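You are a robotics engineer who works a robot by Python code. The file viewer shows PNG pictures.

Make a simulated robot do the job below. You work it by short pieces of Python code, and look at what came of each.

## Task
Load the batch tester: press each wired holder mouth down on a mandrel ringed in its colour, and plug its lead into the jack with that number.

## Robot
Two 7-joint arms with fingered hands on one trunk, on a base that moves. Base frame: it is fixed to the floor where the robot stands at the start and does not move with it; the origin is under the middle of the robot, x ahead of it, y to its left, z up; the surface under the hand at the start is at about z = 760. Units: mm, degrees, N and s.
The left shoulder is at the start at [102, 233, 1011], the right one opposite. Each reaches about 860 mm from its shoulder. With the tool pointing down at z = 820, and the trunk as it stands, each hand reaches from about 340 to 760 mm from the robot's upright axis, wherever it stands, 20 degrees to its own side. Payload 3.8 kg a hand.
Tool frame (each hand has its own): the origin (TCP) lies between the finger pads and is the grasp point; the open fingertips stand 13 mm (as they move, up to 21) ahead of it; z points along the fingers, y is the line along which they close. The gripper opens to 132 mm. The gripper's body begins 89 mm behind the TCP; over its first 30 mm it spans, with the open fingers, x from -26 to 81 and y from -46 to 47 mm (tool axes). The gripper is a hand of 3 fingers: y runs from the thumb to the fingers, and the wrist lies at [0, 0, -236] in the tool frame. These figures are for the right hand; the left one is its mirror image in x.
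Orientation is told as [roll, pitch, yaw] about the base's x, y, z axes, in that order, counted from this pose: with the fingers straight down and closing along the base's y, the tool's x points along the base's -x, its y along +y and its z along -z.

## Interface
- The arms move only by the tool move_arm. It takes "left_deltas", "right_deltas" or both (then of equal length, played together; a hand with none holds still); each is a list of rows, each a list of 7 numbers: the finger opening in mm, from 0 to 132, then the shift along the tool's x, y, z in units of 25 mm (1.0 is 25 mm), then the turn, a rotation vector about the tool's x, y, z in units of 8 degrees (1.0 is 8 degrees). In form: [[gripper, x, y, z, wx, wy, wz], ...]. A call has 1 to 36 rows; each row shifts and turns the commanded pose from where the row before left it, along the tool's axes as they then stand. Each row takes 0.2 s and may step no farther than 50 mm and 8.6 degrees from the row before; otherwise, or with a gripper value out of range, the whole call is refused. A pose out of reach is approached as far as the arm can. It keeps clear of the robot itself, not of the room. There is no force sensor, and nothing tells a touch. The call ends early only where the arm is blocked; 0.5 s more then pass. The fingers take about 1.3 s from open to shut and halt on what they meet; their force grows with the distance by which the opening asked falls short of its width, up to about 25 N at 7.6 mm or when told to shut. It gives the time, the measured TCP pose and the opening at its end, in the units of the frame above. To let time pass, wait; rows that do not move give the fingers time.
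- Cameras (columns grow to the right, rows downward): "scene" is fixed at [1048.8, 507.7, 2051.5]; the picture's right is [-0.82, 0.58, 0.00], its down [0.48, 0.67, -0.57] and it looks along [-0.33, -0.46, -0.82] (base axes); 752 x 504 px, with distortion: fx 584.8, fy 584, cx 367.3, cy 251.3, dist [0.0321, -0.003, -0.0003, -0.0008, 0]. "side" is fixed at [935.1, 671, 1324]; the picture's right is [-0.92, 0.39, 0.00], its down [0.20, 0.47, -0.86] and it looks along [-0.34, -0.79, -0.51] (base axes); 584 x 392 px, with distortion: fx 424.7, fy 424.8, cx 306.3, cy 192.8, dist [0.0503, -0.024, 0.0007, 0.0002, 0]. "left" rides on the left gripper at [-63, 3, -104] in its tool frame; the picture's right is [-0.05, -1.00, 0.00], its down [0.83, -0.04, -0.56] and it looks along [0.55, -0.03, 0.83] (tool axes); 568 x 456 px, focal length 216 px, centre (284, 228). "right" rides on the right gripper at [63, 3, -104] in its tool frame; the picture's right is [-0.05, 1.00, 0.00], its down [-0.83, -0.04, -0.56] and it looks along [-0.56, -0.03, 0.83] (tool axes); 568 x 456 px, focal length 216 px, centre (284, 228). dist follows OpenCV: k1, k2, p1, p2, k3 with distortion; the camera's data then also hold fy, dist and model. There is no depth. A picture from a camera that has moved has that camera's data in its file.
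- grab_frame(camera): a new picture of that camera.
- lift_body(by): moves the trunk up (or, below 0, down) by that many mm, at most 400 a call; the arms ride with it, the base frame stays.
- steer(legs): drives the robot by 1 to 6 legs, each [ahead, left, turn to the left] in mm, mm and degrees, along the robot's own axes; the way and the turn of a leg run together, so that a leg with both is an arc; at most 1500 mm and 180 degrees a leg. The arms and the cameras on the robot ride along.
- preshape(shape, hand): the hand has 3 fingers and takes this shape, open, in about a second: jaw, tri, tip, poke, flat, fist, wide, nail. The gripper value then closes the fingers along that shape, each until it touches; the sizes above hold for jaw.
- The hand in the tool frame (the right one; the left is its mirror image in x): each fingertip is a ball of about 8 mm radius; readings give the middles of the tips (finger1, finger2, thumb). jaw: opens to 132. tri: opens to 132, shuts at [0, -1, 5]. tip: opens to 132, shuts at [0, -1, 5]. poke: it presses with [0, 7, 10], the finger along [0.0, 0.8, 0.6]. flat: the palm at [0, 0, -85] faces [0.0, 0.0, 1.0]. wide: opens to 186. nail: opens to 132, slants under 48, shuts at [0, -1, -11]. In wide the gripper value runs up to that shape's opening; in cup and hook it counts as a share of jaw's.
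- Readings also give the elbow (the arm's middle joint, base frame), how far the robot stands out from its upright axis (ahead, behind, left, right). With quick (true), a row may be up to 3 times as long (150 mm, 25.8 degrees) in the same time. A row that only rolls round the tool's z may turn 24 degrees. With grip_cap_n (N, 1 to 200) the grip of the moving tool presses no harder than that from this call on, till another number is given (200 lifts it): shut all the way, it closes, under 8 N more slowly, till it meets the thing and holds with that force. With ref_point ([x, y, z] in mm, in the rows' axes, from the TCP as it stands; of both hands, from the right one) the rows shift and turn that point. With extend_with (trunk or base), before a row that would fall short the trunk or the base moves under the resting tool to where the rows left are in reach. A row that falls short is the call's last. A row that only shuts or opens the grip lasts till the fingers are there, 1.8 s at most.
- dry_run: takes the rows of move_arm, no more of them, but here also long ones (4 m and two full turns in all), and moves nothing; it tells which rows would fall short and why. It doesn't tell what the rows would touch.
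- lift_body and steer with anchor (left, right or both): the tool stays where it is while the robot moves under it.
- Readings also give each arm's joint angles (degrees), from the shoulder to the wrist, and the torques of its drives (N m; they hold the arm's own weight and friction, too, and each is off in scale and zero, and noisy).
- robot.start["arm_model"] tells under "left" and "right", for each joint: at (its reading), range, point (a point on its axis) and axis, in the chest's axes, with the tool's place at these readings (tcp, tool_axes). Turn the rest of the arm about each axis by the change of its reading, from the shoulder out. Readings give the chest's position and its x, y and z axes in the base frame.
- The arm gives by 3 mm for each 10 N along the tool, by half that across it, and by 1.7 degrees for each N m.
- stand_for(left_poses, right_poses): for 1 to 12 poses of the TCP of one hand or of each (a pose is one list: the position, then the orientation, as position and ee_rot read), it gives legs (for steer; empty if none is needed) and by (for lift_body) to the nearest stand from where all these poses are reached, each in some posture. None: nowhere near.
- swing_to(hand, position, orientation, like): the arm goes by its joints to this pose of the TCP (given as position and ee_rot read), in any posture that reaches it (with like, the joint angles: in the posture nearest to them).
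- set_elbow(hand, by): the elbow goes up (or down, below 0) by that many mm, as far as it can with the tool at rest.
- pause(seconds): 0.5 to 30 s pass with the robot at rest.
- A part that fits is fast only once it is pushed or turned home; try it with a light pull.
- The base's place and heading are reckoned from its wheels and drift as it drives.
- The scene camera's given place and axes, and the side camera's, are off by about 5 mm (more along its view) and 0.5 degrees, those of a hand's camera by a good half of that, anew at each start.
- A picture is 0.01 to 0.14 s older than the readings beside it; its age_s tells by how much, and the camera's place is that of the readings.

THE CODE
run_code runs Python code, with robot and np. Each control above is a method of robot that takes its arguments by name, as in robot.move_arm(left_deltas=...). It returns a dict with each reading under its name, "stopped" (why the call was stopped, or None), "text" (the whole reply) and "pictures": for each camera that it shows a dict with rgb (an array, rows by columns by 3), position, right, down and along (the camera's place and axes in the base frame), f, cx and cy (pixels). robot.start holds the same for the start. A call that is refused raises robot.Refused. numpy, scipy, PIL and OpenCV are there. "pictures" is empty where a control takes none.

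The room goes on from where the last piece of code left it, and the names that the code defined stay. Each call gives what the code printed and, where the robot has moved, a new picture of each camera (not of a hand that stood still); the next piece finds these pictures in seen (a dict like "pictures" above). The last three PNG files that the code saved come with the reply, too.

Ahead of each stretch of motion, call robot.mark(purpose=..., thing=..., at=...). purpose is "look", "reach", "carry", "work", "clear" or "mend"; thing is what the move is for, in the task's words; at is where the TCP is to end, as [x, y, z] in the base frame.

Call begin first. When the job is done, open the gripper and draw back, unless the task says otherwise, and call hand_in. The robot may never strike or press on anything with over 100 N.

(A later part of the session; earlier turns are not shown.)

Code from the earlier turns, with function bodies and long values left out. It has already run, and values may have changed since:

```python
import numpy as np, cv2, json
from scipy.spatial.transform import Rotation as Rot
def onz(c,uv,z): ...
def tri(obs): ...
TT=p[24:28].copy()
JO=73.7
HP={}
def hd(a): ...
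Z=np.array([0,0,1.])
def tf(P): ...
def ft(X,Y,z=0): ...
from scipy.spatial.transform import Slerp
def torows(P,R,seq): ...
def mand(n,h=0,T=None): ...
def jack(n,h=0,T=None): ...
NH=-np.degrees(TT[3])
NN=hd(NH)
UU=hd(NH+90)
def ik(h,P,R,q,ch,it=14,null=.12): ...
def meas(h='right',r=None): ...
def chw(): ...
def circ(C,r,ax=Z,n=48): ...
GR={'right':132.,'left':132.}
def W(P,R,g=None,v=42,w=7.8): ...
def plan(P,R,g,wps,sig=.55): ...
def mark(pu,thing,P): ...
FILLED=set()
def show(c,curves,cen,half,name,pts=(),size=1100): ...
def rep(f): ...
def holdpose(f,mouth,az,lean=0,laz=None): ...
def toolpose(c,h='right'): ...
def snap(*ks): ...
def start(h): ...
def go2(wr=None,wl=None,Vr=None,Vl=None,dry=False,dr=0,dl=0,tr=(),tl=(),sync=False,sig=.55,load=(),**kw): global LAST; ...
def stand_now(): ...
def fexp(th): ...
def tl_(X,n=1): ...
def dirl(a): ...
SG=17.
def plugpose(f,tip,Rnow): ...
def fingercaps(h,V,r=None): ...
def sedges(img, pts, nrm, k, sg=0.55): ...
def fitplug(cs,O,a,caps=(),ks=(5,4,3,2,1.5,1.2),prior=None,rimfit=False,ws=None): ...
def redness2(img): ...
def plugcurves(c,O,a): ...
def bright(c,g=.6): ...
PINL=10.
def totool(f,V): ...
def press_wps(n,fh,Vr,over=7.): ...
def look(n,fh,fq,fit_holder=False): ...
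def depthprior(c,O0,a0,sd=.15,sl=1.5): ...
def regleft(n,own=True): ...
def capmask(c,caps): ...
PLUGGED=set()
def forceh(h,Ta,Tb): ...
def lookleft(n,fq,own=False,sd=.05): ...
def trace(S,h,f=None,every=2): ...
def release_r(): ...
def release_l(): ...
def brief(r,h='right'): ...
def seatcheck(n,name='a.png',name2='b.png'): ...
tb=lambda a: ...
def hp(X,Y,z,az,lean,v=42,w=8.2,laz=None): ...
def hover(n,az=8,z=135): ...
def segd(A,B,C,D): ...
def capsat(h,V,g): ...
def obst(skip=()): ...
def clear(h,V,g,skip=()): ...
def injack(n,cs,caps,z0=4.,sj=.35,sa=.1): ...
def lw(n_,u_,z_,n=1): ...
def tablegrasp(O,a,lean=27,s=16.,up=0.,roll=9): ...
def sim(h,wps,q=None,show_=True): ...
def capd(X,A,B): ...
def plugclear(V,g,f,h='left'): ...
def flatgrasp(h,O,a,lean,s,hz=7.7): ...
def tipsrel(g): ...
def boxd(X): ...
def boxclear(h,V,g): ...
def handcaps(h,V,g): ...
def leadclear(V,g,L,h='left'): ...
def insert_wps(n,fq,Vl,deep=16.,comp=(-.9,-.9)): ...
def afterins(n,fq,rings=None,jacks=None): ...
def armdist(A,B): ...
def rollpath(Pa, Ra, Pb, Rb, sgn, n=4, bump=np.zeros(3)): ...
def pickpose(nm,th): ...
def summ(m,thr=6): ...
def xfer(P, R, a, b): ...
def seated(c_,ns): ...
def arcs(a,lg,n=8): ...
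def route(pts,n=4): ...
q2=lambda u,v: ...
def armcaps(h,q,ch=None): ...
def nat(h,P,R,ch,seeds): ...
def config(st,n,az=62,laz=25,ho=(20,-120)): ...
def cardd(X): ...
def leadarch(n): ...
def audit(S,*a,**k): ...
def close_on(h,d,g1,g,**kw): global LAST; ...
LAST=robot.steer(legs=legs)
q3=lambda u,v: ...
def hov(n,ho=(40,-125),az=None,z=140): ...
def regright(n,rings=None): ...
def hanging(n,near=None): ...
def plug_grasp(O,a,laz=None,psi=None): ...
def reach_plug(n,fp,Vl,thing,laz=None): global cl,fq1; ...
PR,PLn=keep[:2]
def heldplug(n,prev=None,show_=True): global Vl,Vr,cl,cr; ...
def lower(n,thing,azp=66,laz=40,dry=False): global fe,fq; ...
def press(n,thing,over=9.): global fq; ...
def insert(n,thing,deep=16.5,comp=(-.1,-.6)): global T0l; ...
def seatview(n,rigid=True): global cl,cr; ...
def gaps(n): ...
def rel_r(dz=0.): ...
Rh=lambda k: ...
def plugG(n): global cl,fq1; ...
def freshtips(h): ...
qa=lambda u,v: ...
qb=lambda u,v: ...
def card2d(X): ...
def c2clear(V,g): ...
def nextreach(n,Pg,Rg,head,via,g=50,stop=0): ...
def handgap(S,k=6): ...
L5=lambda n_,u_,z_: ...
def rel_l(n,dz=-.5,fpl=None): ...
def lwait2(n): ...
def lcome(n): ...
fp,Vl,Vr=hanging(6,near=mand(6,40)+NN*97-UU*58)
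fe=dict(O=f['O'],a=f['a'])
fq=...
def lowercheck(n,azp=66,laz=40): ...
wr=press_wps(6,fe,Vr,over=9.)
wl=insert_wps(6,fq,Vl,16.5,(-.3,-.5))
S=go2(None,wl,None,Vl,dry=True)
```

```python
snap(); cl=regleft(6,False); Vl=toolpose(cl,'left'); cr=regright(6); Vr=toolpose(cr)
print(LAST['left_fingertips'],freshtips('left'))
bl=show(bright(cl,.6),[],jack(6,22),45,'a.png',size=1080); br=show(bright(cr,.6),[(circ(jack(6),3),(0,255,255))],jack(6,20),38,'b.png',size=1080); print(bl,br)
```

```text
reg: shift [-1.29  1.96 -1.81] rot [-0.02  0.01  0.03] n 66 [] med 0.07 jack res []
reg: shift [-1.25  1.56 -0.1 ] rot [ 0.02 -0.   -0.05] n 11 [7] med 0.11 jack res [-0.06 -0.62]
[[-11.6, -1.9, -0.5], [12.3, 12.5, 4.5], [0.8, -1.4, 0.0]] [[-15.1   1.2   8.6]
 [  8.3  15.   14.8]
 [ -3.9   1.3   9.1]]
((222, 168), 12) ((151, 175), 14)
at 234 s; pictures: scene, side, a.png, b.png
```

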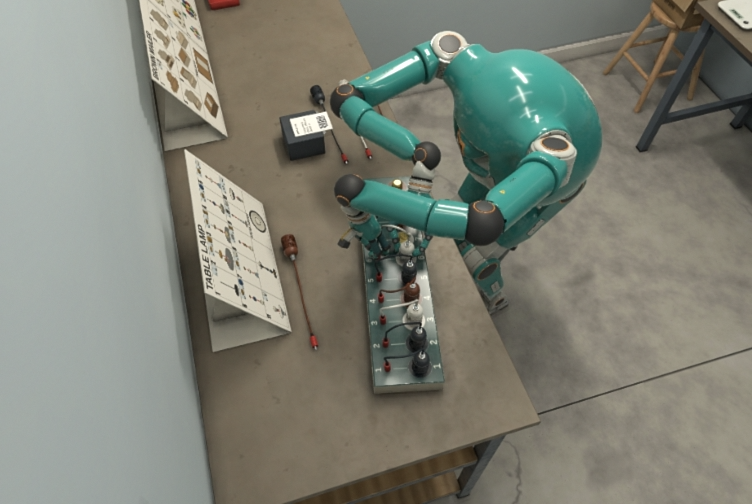

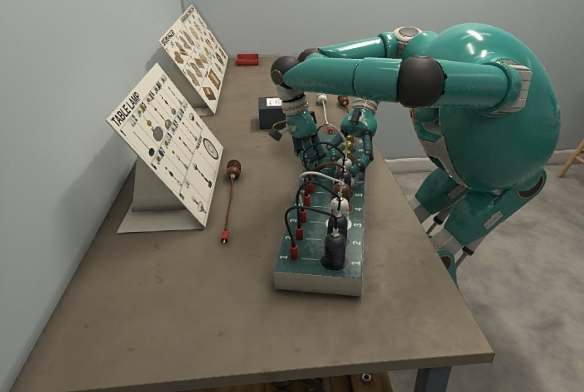

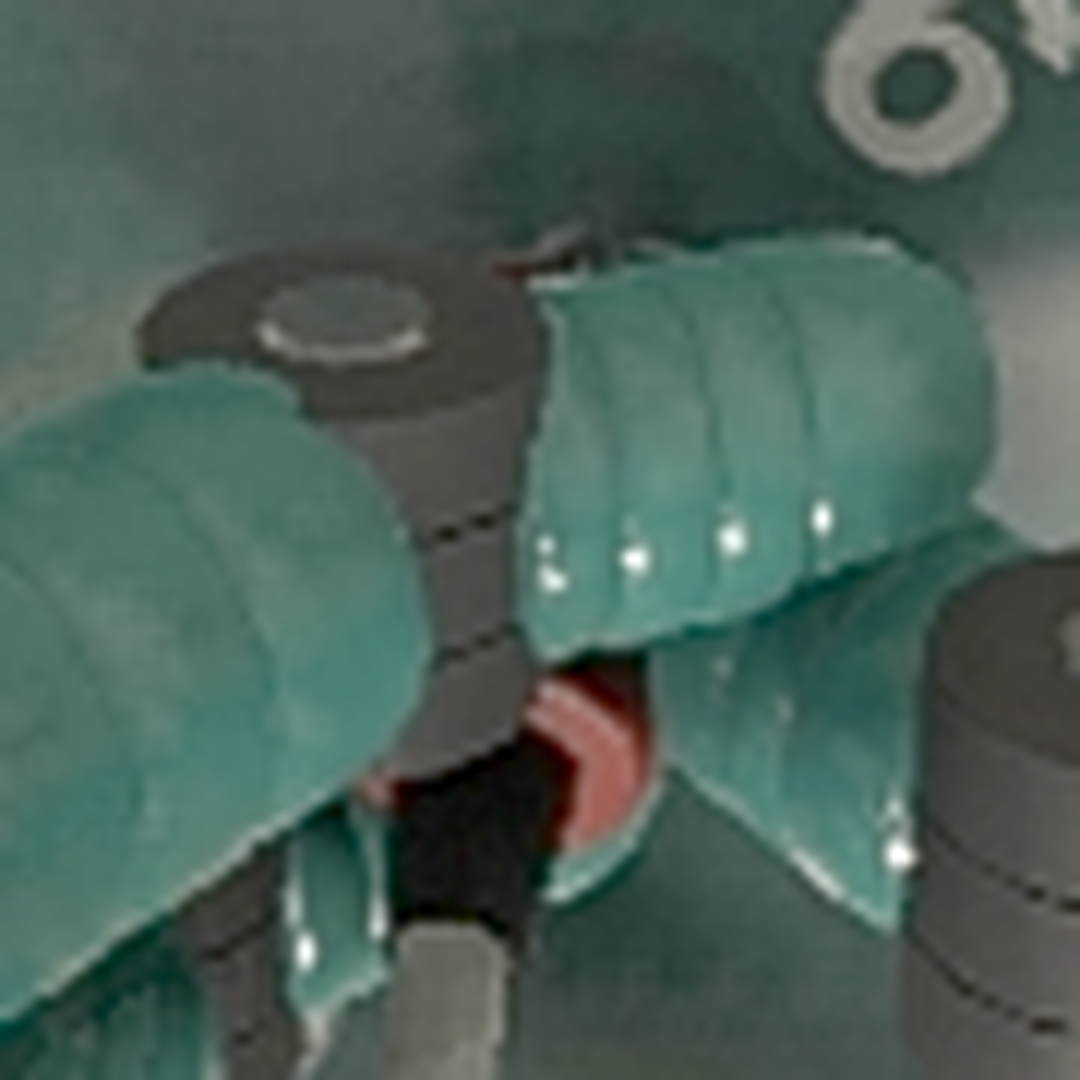

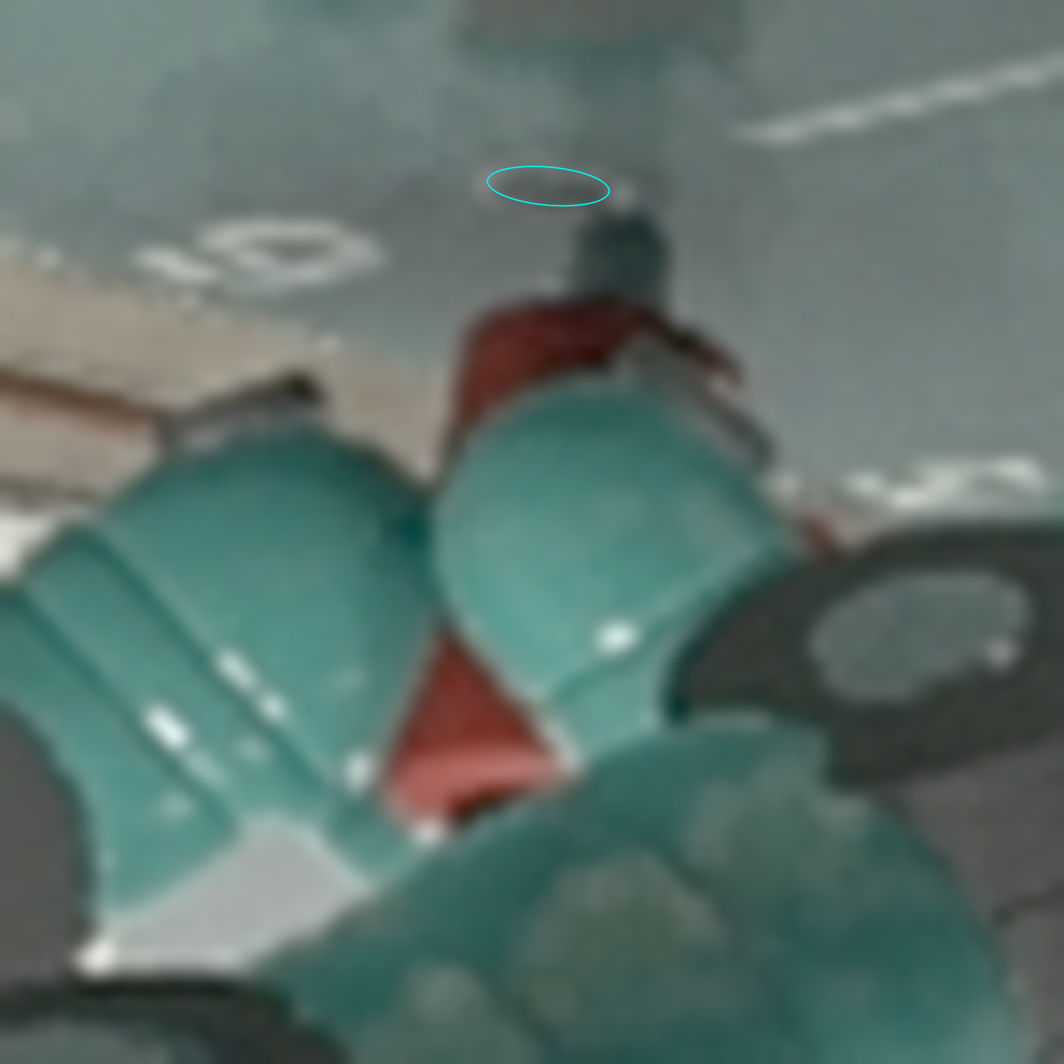

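```python
ql=lambda u,v:(np.array([u,v])+.5)/bl[1]-.5+bl[0]; qr=lambda u,v:(np.array([u,v])+.5)/br[1]-.5+br[0]
Xr,e=tri([(cl,ql(510,765)),(cr,qr(528,800))]); print('rim',tl_(Xr,6)-[JO,0,0],e)
print('tip on panel',tl_(onz(cr,qr(622,205),TT[2]),6)-[JO,0,0], tl_(onz(cr,qr(622,205),TT[2]+.5),6)-[JO,0,0],tl_(cr['position'],6))
```

```text
rim [-1.83 -2.92 33.83] [array([-0.6,  0. ]), array([-0.5, -0.1])]
tip on panel [-1.12  4.12  0.  ] [-2.1  3.1  0.5] [ -46.59 -118.72   60.71]
at 234 s; pictures: none, as the robot has not moved
```

```python
_fc=fingercaps
def fingercaps(h,V,r=None):
    r=r or LAST; P,R=V; out=[]
    for i,t in enumerate(r[h+'_fingertips']):
        t=np.array(t,float); sg=1 if i<2 else -1; y=t[1]*sg
        k1=np.array([t[0],sg*np.interp(y,[-6,9,33],[15,25,43.3]) if i<2 else -np.interp(y,[-6,9,37],[14,21,41.6]),np.interp(y,[-6,9,33],[-10.5,-12.5,-18.3])])
        k2=np.array([t[0],sg*np.interp(y,[-6,9,33],[31,37.6,49]) if i<2 else -np.interp(y,[-6,9,37],[38,42.6,54.8]),np.interp(y,[9,33],[-43,-50])])
        k3=np.array([t[0],sg*30,-95])
        out+=[(P+R@t,P+R@k1,8.6),(P+R@k1,P+R@k1,12.5),(P+R@k1,P+R@k2,9.8),(P+R@k2,P+R@k3,12)]
    return out
tip=onz(cr,qr(622,205),TT[2]+.1); a0=(Xr-tip)/np.linalg.norm(Xr-tip); O0=tip+a0*PINL
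caps=fingercaps('left',Vl)+fingercaps('right',Vr)
f=fitplug([cl,cr],O0,a0,[(A,B,r-1) for A,B,r in caps],ks=(2,1.5,1.2),prior=lambda O,a:list((O-PINL*a-tip)/np.array([1,1,.3]))+list((O+PLn*a-Xr)/1.)); rep(f); g=totool(f,Vl); tipsrel(g)
print('tip-jack',tl_(f['O']-PINL*f['a'],6)-np.array([JO,0,0]),'axis',np.degrees(dirl(f['a'])[:2]),'tool G',g['O']+SG*g['a'],'a',np.round(g['a'],3))
show(bright(cl,.6),plugcurves(cl,f['O'],f['a']),jack(6,22),45,'a.png',size=900,pts=f['E'][0]); show(bright(cr,.6),plugcurves(cr,f['O'],f['a'])+[(circ(jack(6),3),(0,255,255))],jack(6,20),38,'b.png',size=900,pts=f['E'][1])
print([round(segd(A,B,f['O'],f['O']+f['a']*PLn),1) for A,B,r in fingercaps('left',Vl)])
```

```text
O [ 562.2  -157.97  819.41] a [-0.14 -0.17  0.98] sh [7.1 4. ] n 68 med 0.21 inl 0.91 sd [0.28 0.12 0.08 0.5  0.52]
   tip s 13.5 out -12.1 lat -12.5 dist 17.4
   tip s 17.1 out 12.1 lat 1.7 dist 12.3
   tip s 16.9 out -0.2 lat -12.2 dist 12.2
tip-jack [-0.89  5.39 -0.17] axis [ -2.18 -12.34] tool G [ 0.75 10.8   0.73] a [ 0.31  0.07 -0.95]
[np.float64(14.1), np.float64(16.7), np.float64(16.7), np.float64(44.4), np.float64(12.0), np.float64(19.7), np.float64(19.7), np.float64(47.2), np.float64(12.2), np.float64(29.2), np.float64(29.2), np.float64(62.9)]
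at 234 s; pictures: a.png, b.png
```

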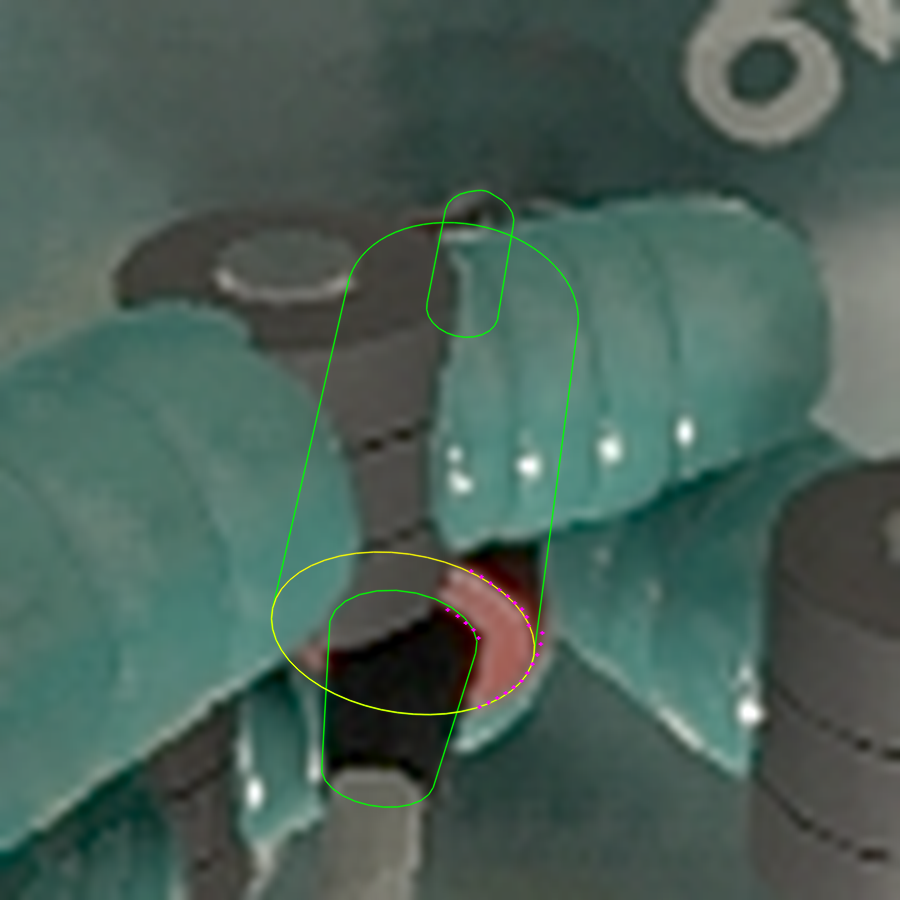

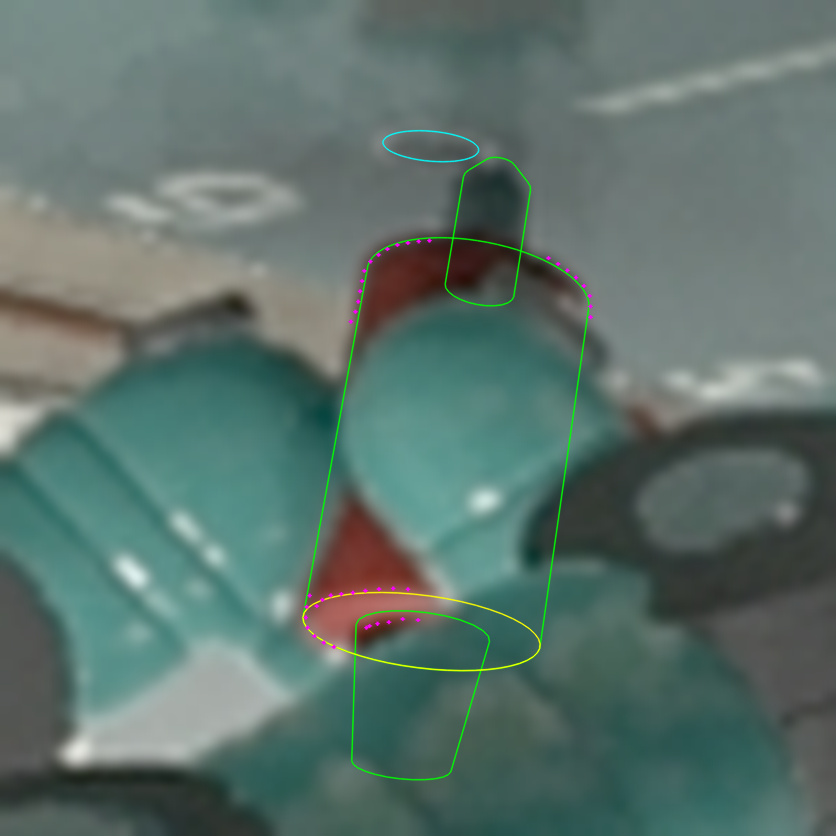

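```python
fq=g
Pn,Rn=Vl; P1,R1=plugpose(fq,jack(6,3.5),Vl[1]); print(tl_(Pn,6),tl_(P1,6),dirl(R1[:,2]))
wl=[W(Pn+Z*1,Rn,v=5),W(Pn+Z*4,Rn,v=4),W(P1,R1,v=4,w=4)]
S=go2(None,wl,None,Vl,dry=True); audit(S,every=2); print(clear('left',(P1-Z*14,R1),5,(6,)))
if S['ok']:
    mark('mend','plug that missed jack 6',P1); S=go2(None,wl,None,Vl); print(LAST['left_fingertips']); fq=heldplug(6,fq)
```

```text
[79.66 -7.97 24.54] [81.54 -7.75 30.25] [-0.28 -0.15 -0.95]
8 rows ['every row is in reach']
0 arms 11  | l [590  11 825] q[129  56 -91  85 -71  96 -17] card 210 lead 15 e 0
2 arms 11  | l [590   7 833] q[131  55 -92  84 -71  97 -17] card 214 lead 19 e 0
4 arms 13  | l [591   6 838] q[130  56 -91  82 -67  97 -20] card 211 lead 16 e 0
6 arms 16  | l [592   6 839] q[128  57 -90  78 -62  97 -26] card 203 lead 10 e 0
7 arms 17  | l [592   6 839] q[128  57 -90  77 -62  97 -27] card 202 lead 9 e 0
{'left card': 203, 'left leads': 9, 'left -err': 0, 'arms': 11}
([(np.float64(17.3), 'S5', 7), (np.float64(17.9), 'S5', 6)], 'panel', np.float64(-0.1))
t 235.8 P [ 566.7 -173.1  840.7] grip 3.2 q [126  57 -86  78 -63  98 -25] stopped None
   elbow(tf) [ 410.  181. 1071.]
   left rows 8 off [0.3 0.4 1.9] [-0.2   0.26  0.54]
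[[-11.6, -1.7, -0.2], [12.3, 12.0, 6.0], [0.8, -1.4, 0.0]]
reg: shift [ 0.44  0.81 -0.84] rot [ 0.03 -0.02 -0.02] n 47 [6, 6, 6, 6] med 0.1 jack res [ 0.01 -0.05  0.01 -0.05  0.01 -0.05  0.01 -0.05]
reg: shift [-1.19  1.58 -0.06] rot [ 0.01 -0.02 -0.04] n 11 [7] med 0.09 jack res [-0.05 -0.68]
O [ 563.21 -160.62  823.42] a [-0.04 -0.04  1.  ] sh [7.1 4. ] n 44 med 0.14 inl 1.0 sd [0.57 0.16 0.09 1.26 1.05]
   tip s 13.7 out -11.7 lat -12.7 dist 17.3
   tip s 16.9 out 12.8 lat 1.0 dist 12.8
   tip s 18.0 out -0.1 lat -12.5 dist 12.5
tip-jack [1.12 2.02 3.61] axis [-0.95 -3.16] tool G [ 0.39 11.05  1.33] a [ 0.36  0.03 -0.93] | mouth [-0.72  0.11 -0.46] [-0.08 -0.49]
at 236 s; pictures: scene, left, side, a.png, b.png
```

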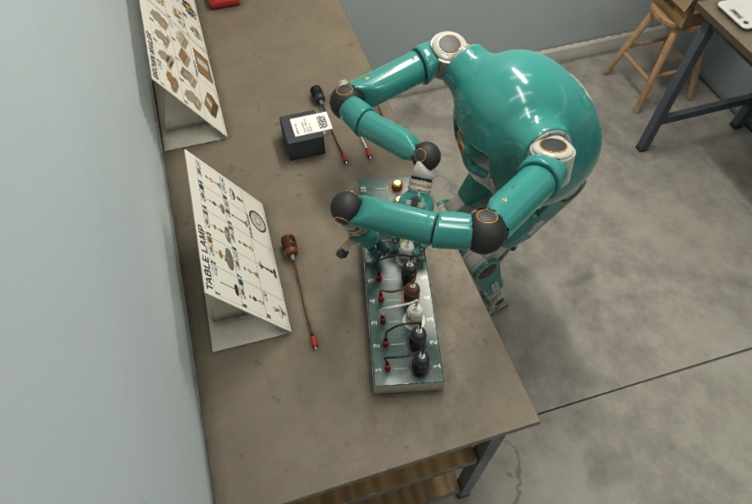

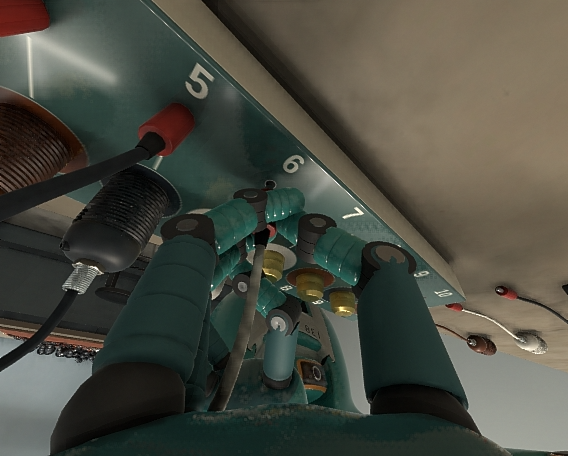

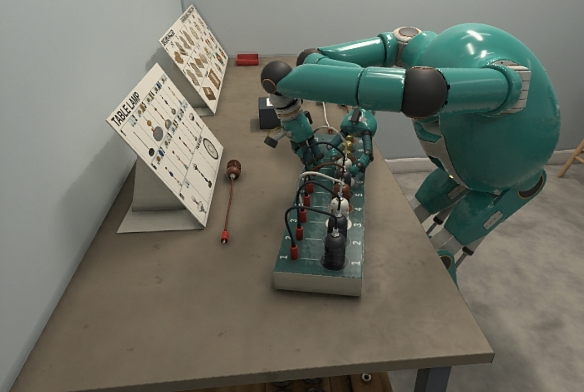

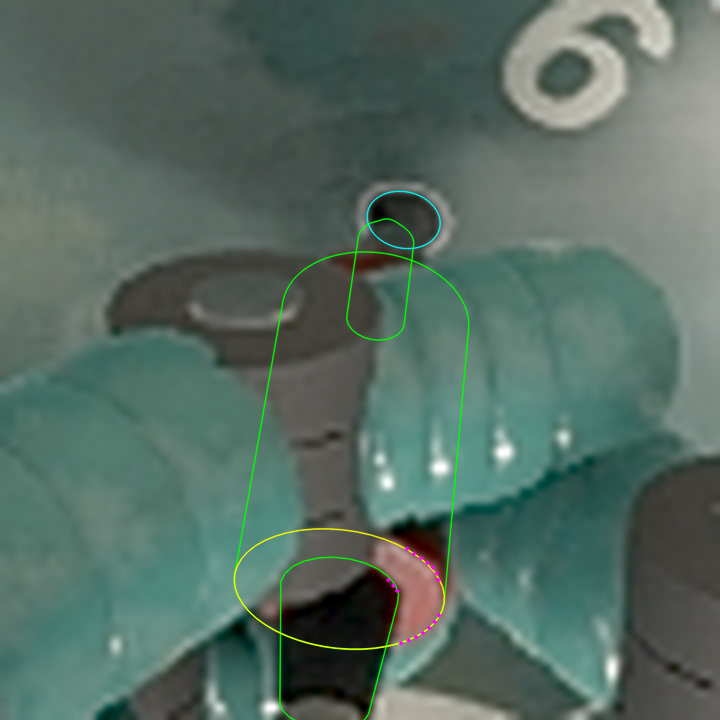

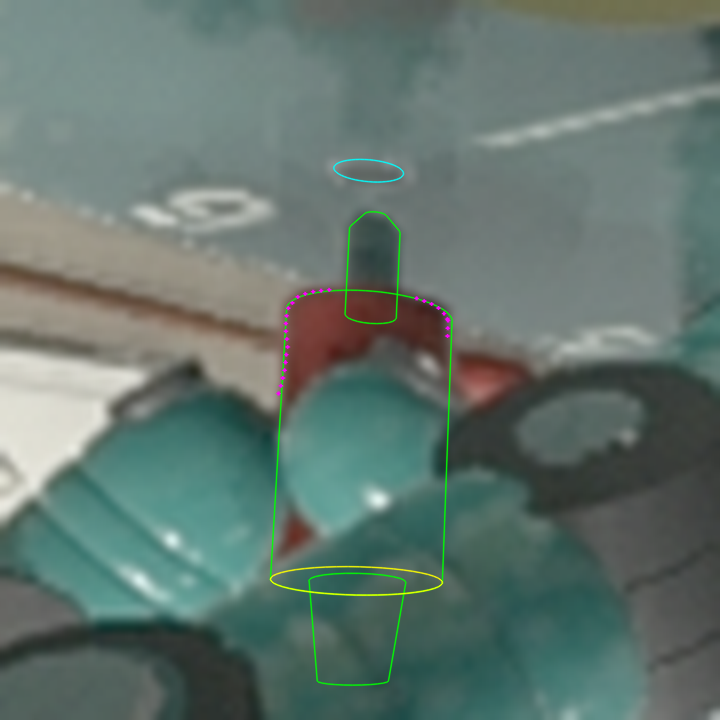

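```python
O0,a0=Vl[0]+Vl[1]@fq['O'],Vl[1]@fq['a']
def avgcam(k,c,N=4):
    ims=[c['rgb'].astype(float)]+[robot.grab_frame(camera=k)['pictures'][k]['rgb'].astype(float) for _ in range(N-1)]
    return dict(c,rgb=np.mean(ims,0).round().astype(np.uint8))
cl2=avgcam('left',cl); cr2=avgcam('right',cr)
def stretch(c,lo,hi,g=1.): return dict(c,rgb=(np.clip((c['rgb'].astype(float)-lo)/(hi-lo),0,1)**g*255).astype(np.uint8))
bl=show(stretch(cl2,0,90,.8),[(circ(jack(6),3),(0,255,255))],jack(6,4),15,'a.png',size=900); br=show(stretch(cr2,20,110),[(circ(jack(6),3),(0,255,255))],jack(6,5),15,'b.png',size=900); print(bl,br)
show(stretch(cl2,0,90,.8),plugcurves(cl2,O0,a0),jack(6,4),15,'c.png',size=900)
print(tl_(cl['position'],6))
```

```text
((254, 173), 30) ((174, 179), 30)
[154.49  49.94 109.04]
at 236 s; pictures: a.png, b.png, c.png
```

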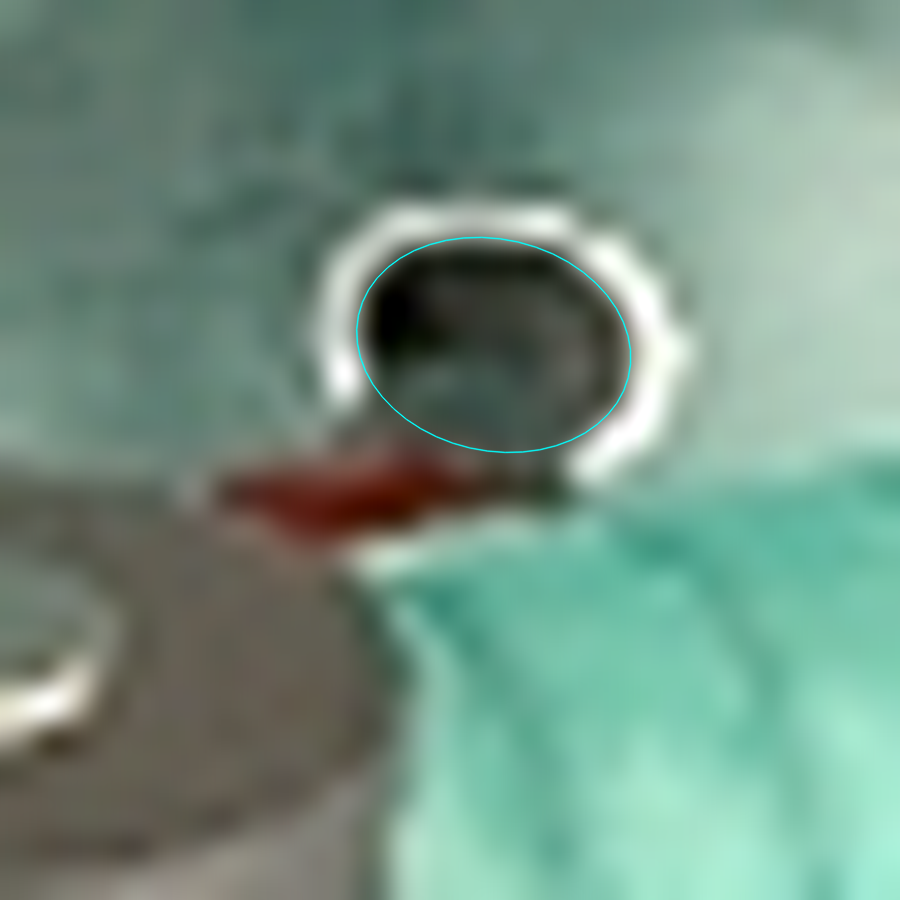

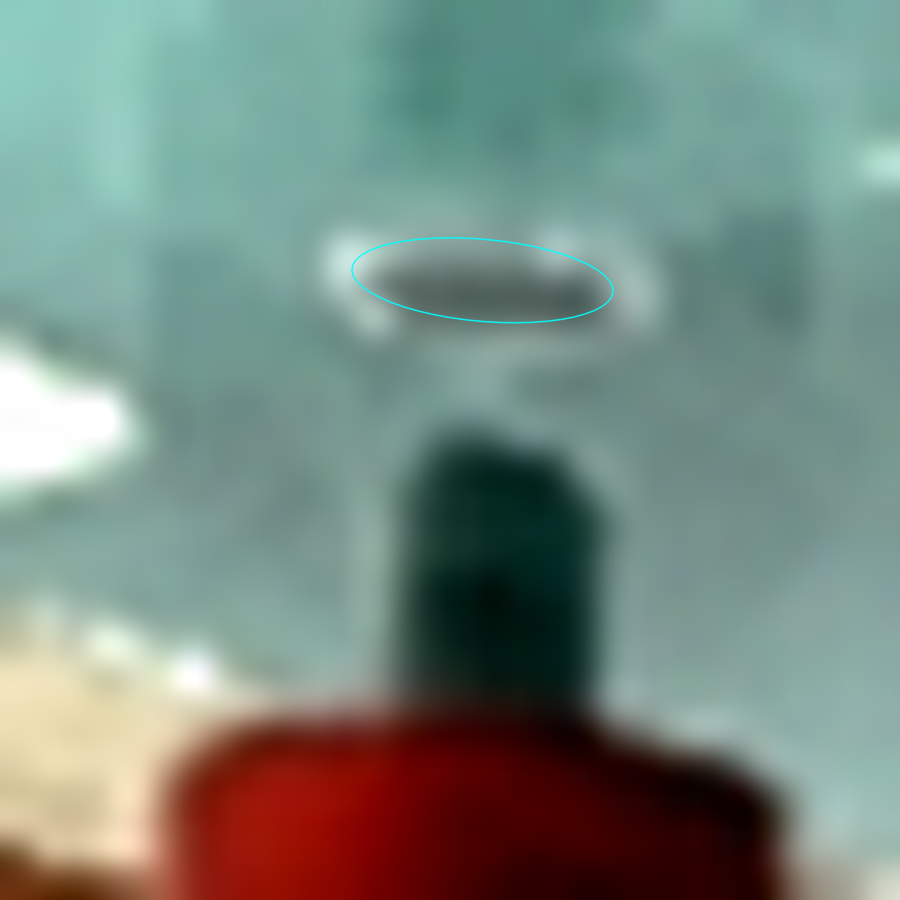

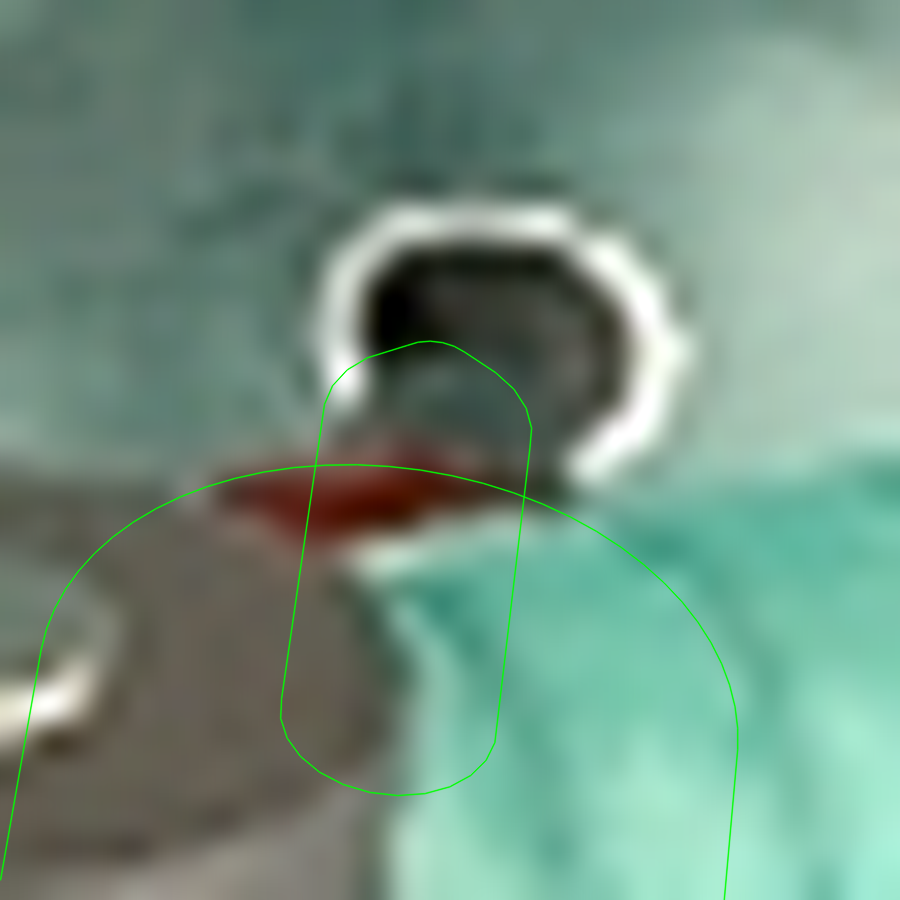

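```python
dW=NN*.2-UU*.4; fq=dict(fq,O=fq['O']+dW@Vl[1])
P1,R1=plugpose(fq,jack(6,1.5),Vl[1])
wl=[W(P1,R1,v=2,w=1.6),W(P1-Z*4.8,R1,v=2.5)]
S=go2(None,wl,None,Vl,dry=True)
if S['ok']:
    T0l=LAST['left_joint torques']; mark('work','plug into jack 6',wl[-1]['P']); S=go2(None,wl,None,Vl); print('force',forceh('left',T0l,LAST['left_joint torques']),LAST['left_fingertips']); fq=heldplug(6,fq)
```

```text
6 rows ['every row is in reach']
t 237.2 P [ 564.8 -173.3  834.2] grip 3.2 q [125  57 -86  76 -61  98 -28] stopped None
   elbow(tf) [ 409.  182. 1068.]
   left rows 6 off [-1.1 -0.5  0.1] [-0.01 -0.09 -0.37]
force [-0.87 -0.37 -3.9 ] [[-11.7, -3.4, -0.8], [12.3, 12.0, 6.0], [0.8, -1.4, 0.0]]
reg: shift [ 0.09  1.71 -0.98] rot [-0.09  0.08 -0.08] n 46 [] med 0.07 jack res []
reg: shift [-0.97  1.46 -0.2 ] rot [ 0.02  0.01 -0.04] n 10 [6, 7] med 0.14 jack res [-0.19 -1.13  0.02 -0.76]
O [ 561.9  -161.25  817.92] a [-0.02 -0.01  1.  ] sh [7.1 4. ] n 45 med 0.1 inl 1.0 sd [0.63 0.18 0.09 1.52 1.24]
   tip s 13.9 out -11.8 lat -14.2 dist 18.5
   tip s 17.0 out 13.0 lat 1.1 dist 13.0
   tip s 17.9 out 0.1 lat -12.3 dist 12.3
tip-jack [ 0.31  0.42 -1.91] axis [-1.01 -0.94] tool G [ 0.26 10.89  1.13] a [ 0.38  0.03 -0.93] | mouth [-0.43  0.13 -0.56] [-0.08 -0.5 ]
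at 237 s; pictures: scene, left, side, a.png, b.png
```

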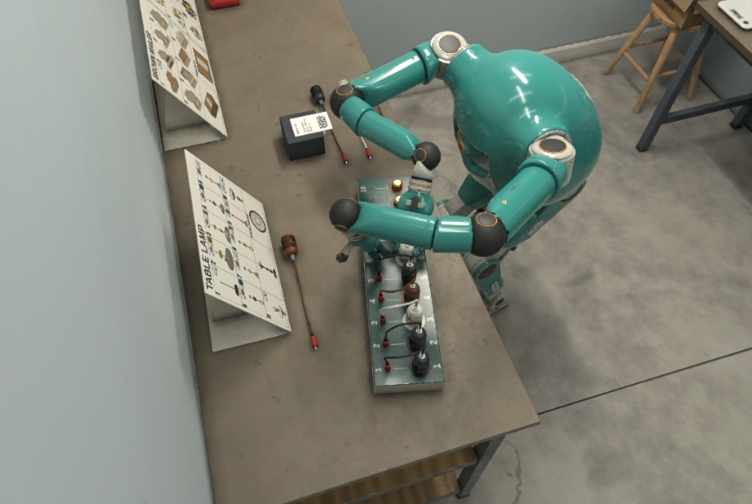

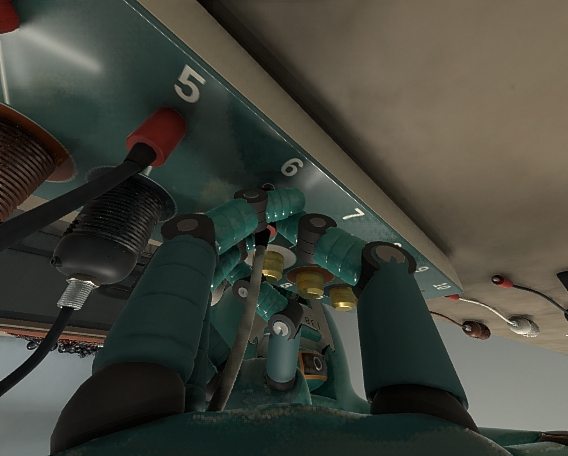

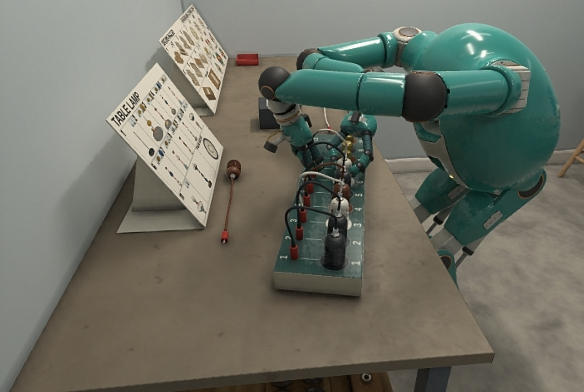

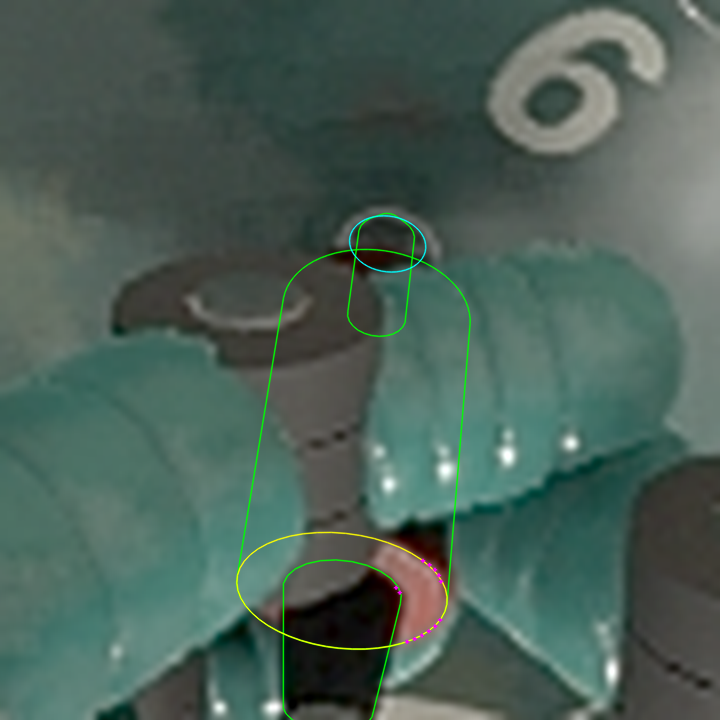

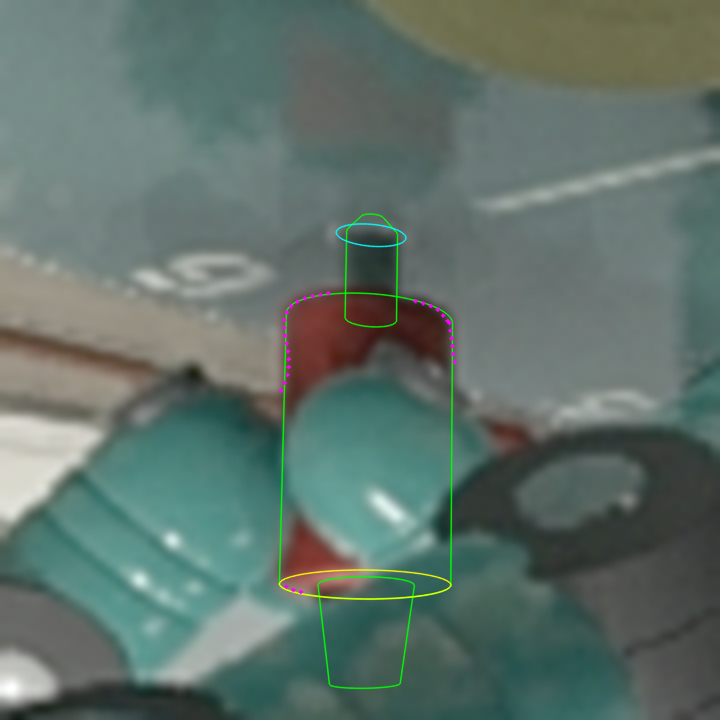

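```python
def pushhome(n,thing,over=6.5,comp=(0,-.3)):
    global T0l
    tip=tl_(Vl[0]+Vl[1]@(fq['O']-PINL*fq['a']),n)[2]; P1,R1=plugpose(fq,jack(n,tip),Vl[1]); c=NN*comp[0]+UU*comp[1]; d=10+tip
    wl=[W(P1-Z*d*.5+c,R1,v=3,w=1.2),W(P1-Z*(d+over)+c*1.5,R1,v=4)]; T0l=LAST['left_joint torques']
    mark('work',thing,wl[-1]['P']); S=go2(None,wl,None,Vl,load=('left',))
    print('force',forceh('left',T0l,LAST['left_joint torques']),LAST['left_fingertips']); return seatview(n)
r6=pushhome(6,'plug into jack 6',comp=(.2,-.1))
```

```text
t 238.6 P [ 566.3 -174.1  825.3] grip 3.0 q [124  56 -85  74 -61  98 -29] stopped None
   elbow(tf) [ 410.  178. 1059.]
   left rows 6 off [ 1.1 -0.6  5.7] [ 0.01 -0.18  0.13]
force [  1.02  -1.14 -13.39] [[-11.7, -3.4, -0.8], [12.4, 10.7, 4.7], [0.8, -1.4, 0.0]]
reg: shift [ 0.2   1.01 -1.5 ] rot [ 0.01 -0.11 -0.12] n 47 [] med 0.085 jack res []
rigid tip [  0.7   -1.19 -11.1 ] [-0.04 -0.01]
reg: shift [-1.32  1.53 -0.05] rot [ 0.01 -0.04 -0.04] n 10 [7] med 0.075 jack res [-0.04 -0.66]
O [ 561.75 -161.61  810.49] a [ 0.02 -0.04  1.  ] sh [7.1 4. ] n 50 med 0.09 inl 1.0 sd [0.28 0.11 0.08 0.66 0.63]
  front [ 0.19 -0.13  0.66] rim [ 1.11 -0.91 25.83] axis [ 2.09 -1.78]
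at 239 s; pictures: scene, left, side, a.png, b.png
```

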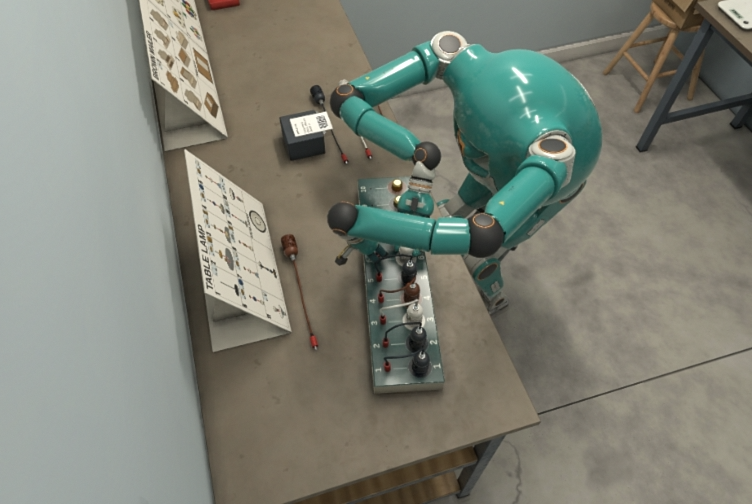

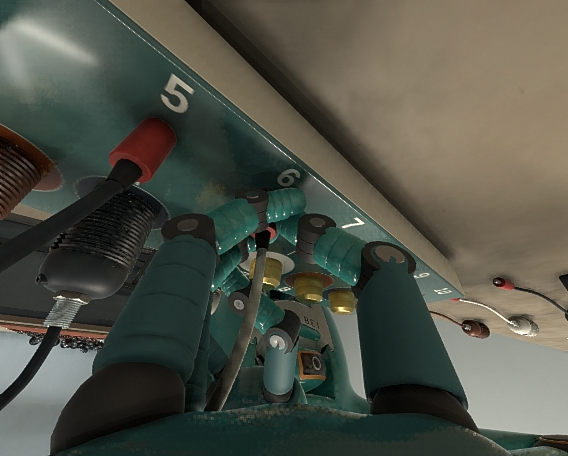

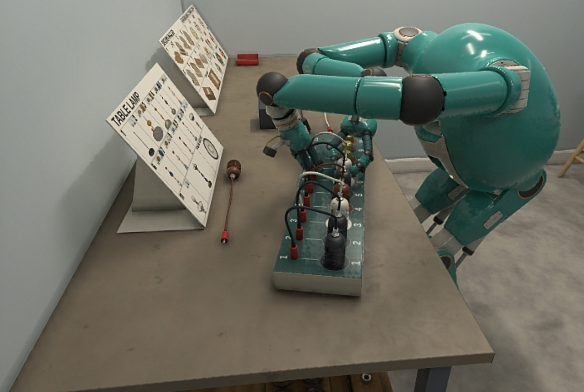

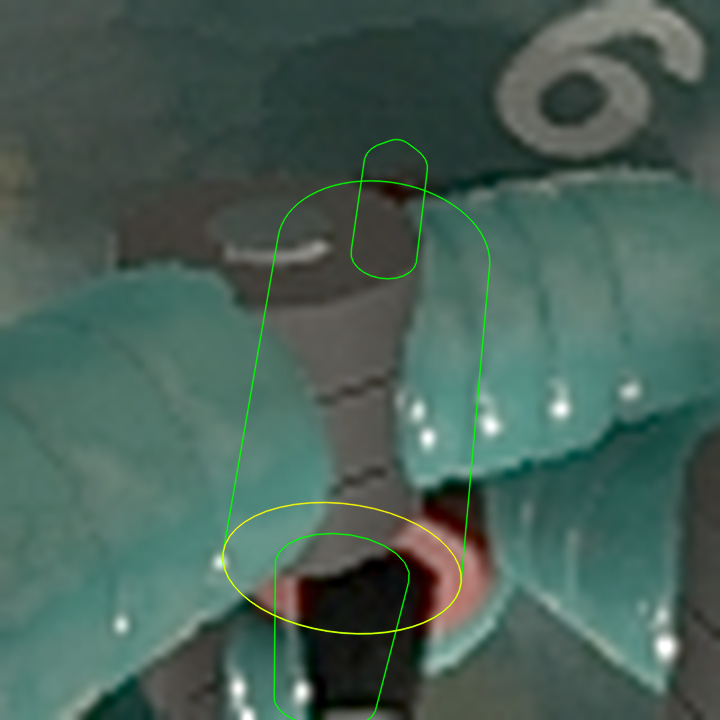

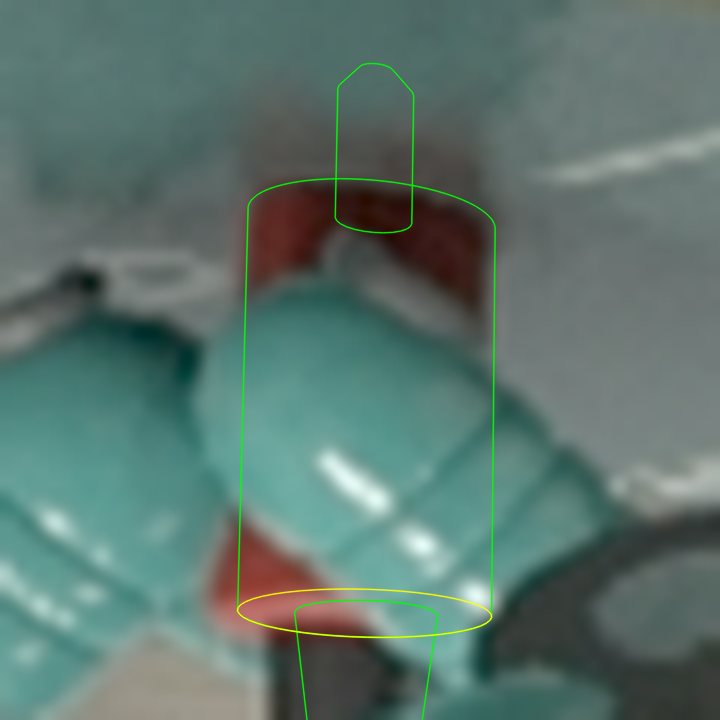

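```python
PLUGGED.add(6)
for nm in ('W3','K4','B3','B2'): print(nm,tf(HP[nm][0]),HP[nm][1]+17.6)
def nextreach(n,Pg,Rg,head,via,g=50,stop=0):
    R0=meas()[1]; Rh=lambda k:Slerp([0,1],Rot.from_matrix(np.stack([R0,Rg])))(k).as_matrix()
    wr=rel_r(-.5)+[W(ft(*p[:3]),Rh(p[3]),g,v=42,w=7.5) for p in via]
    wr+=[W(Pg+Z*46-hd(head)*10,Rg,g,v=34)]+([] if stop else [W(Pg,Rg,g,v=15)])
    return wr,rel_l(n)
for th in (36,42,48):
    Pg,Rg=pickpose('W3',th); head=HP['W3'][1]
    wr,wl=nextreach(6,Pg,Rg,head,[(540,-180,950,.3),(510,-480,920,.85)])
    S=go2(wr,wl,dry=True); qs=audit(S,every=0,skip=(5,6)); print(th,qs['right'].round())
print([j['range'] for j in robot.start['arm_model']['right']['joints']] if 'joints' in robot.start['arm_model']['right'] else robot.start['arm_model']['right'])
```

```text
W3 [ 474.99 -678.87  778.7 ] -91.97303448522834
K4 [ 568.48 -680.2   778.7 ] -88.6217320087259
B3 [ 396.04 -648.29  778.7 ] -90.4883105295846
B2 [ 788.71 -119.29  778.7 ] -91.78602415728264
28 rows ['every row is in reach']
{'right card': 305, 'right leads': 102, 'right -err': 0, 'left card': 189, 'left leads': 39, 'left -err': 0, 'arms': 18}
36 [ 109.  116.  -95.  142. -108.  100.   66.]
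28 rows ['every row is in reach']
{'right card': 305, 'right leads': 102, 'right -err': 0, 'left card': 189, 'left leads': 39, 'left -err': 0, 'arms': 18}
42 [ 129.  111. -117.  142. -112.  106.   71.]
28 rows ['every row is in reach']
{'right card': 305, 'right leads': 102, 'right -err': 0, 'left card': 189, 'left leads': 39, 'left -err': 0, 'arms': 18}
48 [ 136.  104. -129.  142. -112.  109.   77.]
{'at': [44.93, 144.94, 27.5, 117.08, -26.43, 92.3, 139.41], 'range': [[-66.0, 170.0], [-23.0, 147.0], [-147.0, 147.0], [2.0, 144.0], [-164.0, 164.0], [-115.0, 115.0], [-172.0, 172.0]], 'point': [[20.0, -173.9, 0.0], [34.4, -241.2, 5.7], [-7.4, -301.8, 68.3], [-94.0, -427.7, 237.1], [-50.3, -364.8, 300.9], [56.2, -211.2, 378.5], [85.8, -211.2, 332.1]], 'axis': [[0.0, -0.9553, 0.2955], [-0.708, -0.2087, -0.6747], [-0.4323, -0.6273, 0.6477], [-0.8222, 0.5691, 0.0024], [0.5264, 0.7589, 0.3834], [-0.64, 0.6506, -0.4089], [0.5382, -0.0003, -0.8428]], 'slides': [False, False, False, False, False, False, False], 'tcp': [183.4, -211.3, 179.3], 'tool_axes': [[-0.8428, -0.0001, -0.5382], [0.0001, 1.0, -0.0003], [0.5382, -0.0003, -0.8428]]}
at 239 s; pictures: scene, side
```

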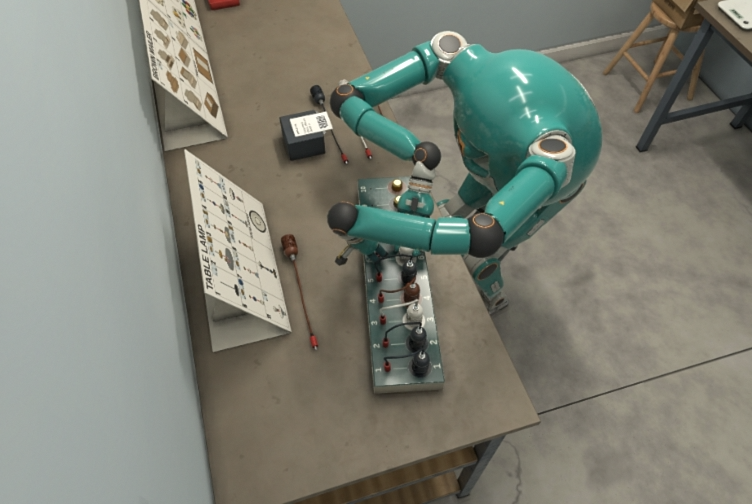

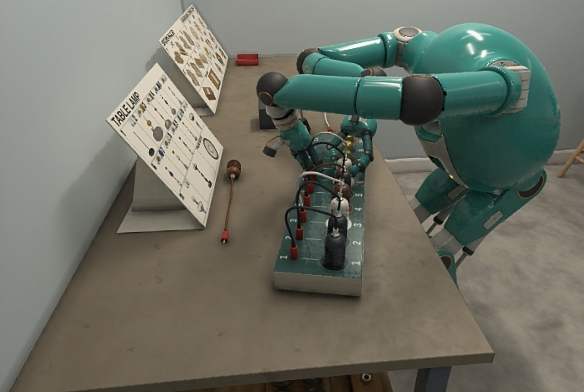

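```python
ch=chw(); print(stand_now(), tf(ch[0]) if isinstance(ch,tuple) else ch)
```

```text
[  94.48 -247.59   10.72] [ 144.57 -240.39 1006.7 ]
at 239 s; pictures: none, as the robot has not moved
```

```python
def fullcheck(wps,every=3,h='right',sig=.55):
    seq=plan(*start(h),GR[h],wps,sig); k=int(np.ceil(len(seq)/35)); rows=torows(*start(h),seq[k-1::k]+seq[-1:]); txt=robot.dry_run(**{h+'_deltas':rows})['text']
    print(len(seq),k,[l for l in txt.split('\n') if 'fingertips' not in l]); q=LAST[h+'_joint angles']; ch=chw()
    for i,(a,b_,_) in enumerate(seq):
        q,e,_,el=ik(h,a,b_,q,ch,8,.05)
        if i%every==0 or i==len(seq)-1: print(i,np.round(tf(a)).astype(int),np.round(q).astype(int),round(e,1),'elbow',np.round(tf(el)).astype(int))
    return seq
fe_keep=fe
for th in (38,):
    Pg,Rg=pickpose('W3',th); head=HP['W3'][1]; fe=fexp(th)
    wr,wl=nextreach(6,Pg,Rg,head,[(560,-180,950,.3),(540,-480,915,.85)])
    wc=[W(Pg+Z*30+hd(tb(0))*8,Rg,v=18),hp(515,-650,905,88,72,v=42),hp(545,-575,995,80,38,v=44),hp(560,-350,1000,64,8,v=44),hov(7,az=74),W(*holdpose(fe,mand(7,65)-UU*12,NH+74)),W(*holdpose(fe,mand(7,0),NH+74))]
    seq=fullcheck(wr+wc)
fe=fe_keep
```

```text
53 2 ['every row is in reach']
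0 [512  27 837] [ 114   27  -71  113 -137   75  159] 0.0 elbow [ 548 -387  975]
3 [506  17 860] [ 114   28  -67  116 -135   79  157] 0.0 elbow [ 549 -391  975]
6 [513 -56 910] [ 116   38  -57  122 -117   86  149] 0.0 elbow [ 558 -442 1012]
9 [ 554 -170  945] [120  53 -51 117 -91  94 127] 0.0 elbow [ 550 -522 1056]
12 [ 552 -293  937] [121  66 -54 119 -76 105 111] 0.0 elbow [ 527 -585 1078]
15 [ 544 -419  922] [125  79 -66 123 -71 114  96] 0.0 elbow [ 490 -642 1097]
18 [ 524 -525  894] [133  93 -86 132 -77 114  82] 0.0 elbow [ 434 -696 1111]
21 [ 493 -613  853] [127 108 -92 141 -91 113  72] 0.0 elbow [ 368 -745 1095]
24 [ 475 -667  810] [ 118  115  -97  143 -104  107   66] 0.0 elbow [ 327 -762 1089]
27 [ 480 -672  805] [ 115  115  -96  142 -106  105   64] 0.0 elbow [ 327 -762 1090]
30 [ 511 -628  902] [128 117 -81 132 -83 111  54] 0.0 elbow [ 320 -762 1097]
33 [ 536 -582  982] [134 116 -73 116 -64 110  52] 0.0 elbow [ 323 -760 1102]
36 [ 552 -502 1028] [136 114 -69 113 -52  96  63] 0.0 elbow [ 327 -758 1105]
39 [ 559 -371 1034] [135 111 -68 127 -55  66  87] 0.0 elbow [ 346 -750 1109]
42 [ 541 -279 1016] [134 100 -66 138 -73  54 114] 0.0 elbow [ 400 -719 1118]
45 [ 517 -195  994] [134  82 -68 142 -98  55 144] 0.0 elbow [ 472 -651 1126]
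48 [501 -97 945] [ 130   57  -72  138 -122   64  163] 0.0 elbow [ 539 -530 1099]
51 [497 -32 857] [ 117   40  -76  130 -141   70  166] 0.0 elbow [ 559 -453 1011]
52 [497 -30 845] [ 114   39  -76  129 -143   70  164] 0.0 elbow [ 558 -451  993]
at 239 s; pictures: scene, side
```

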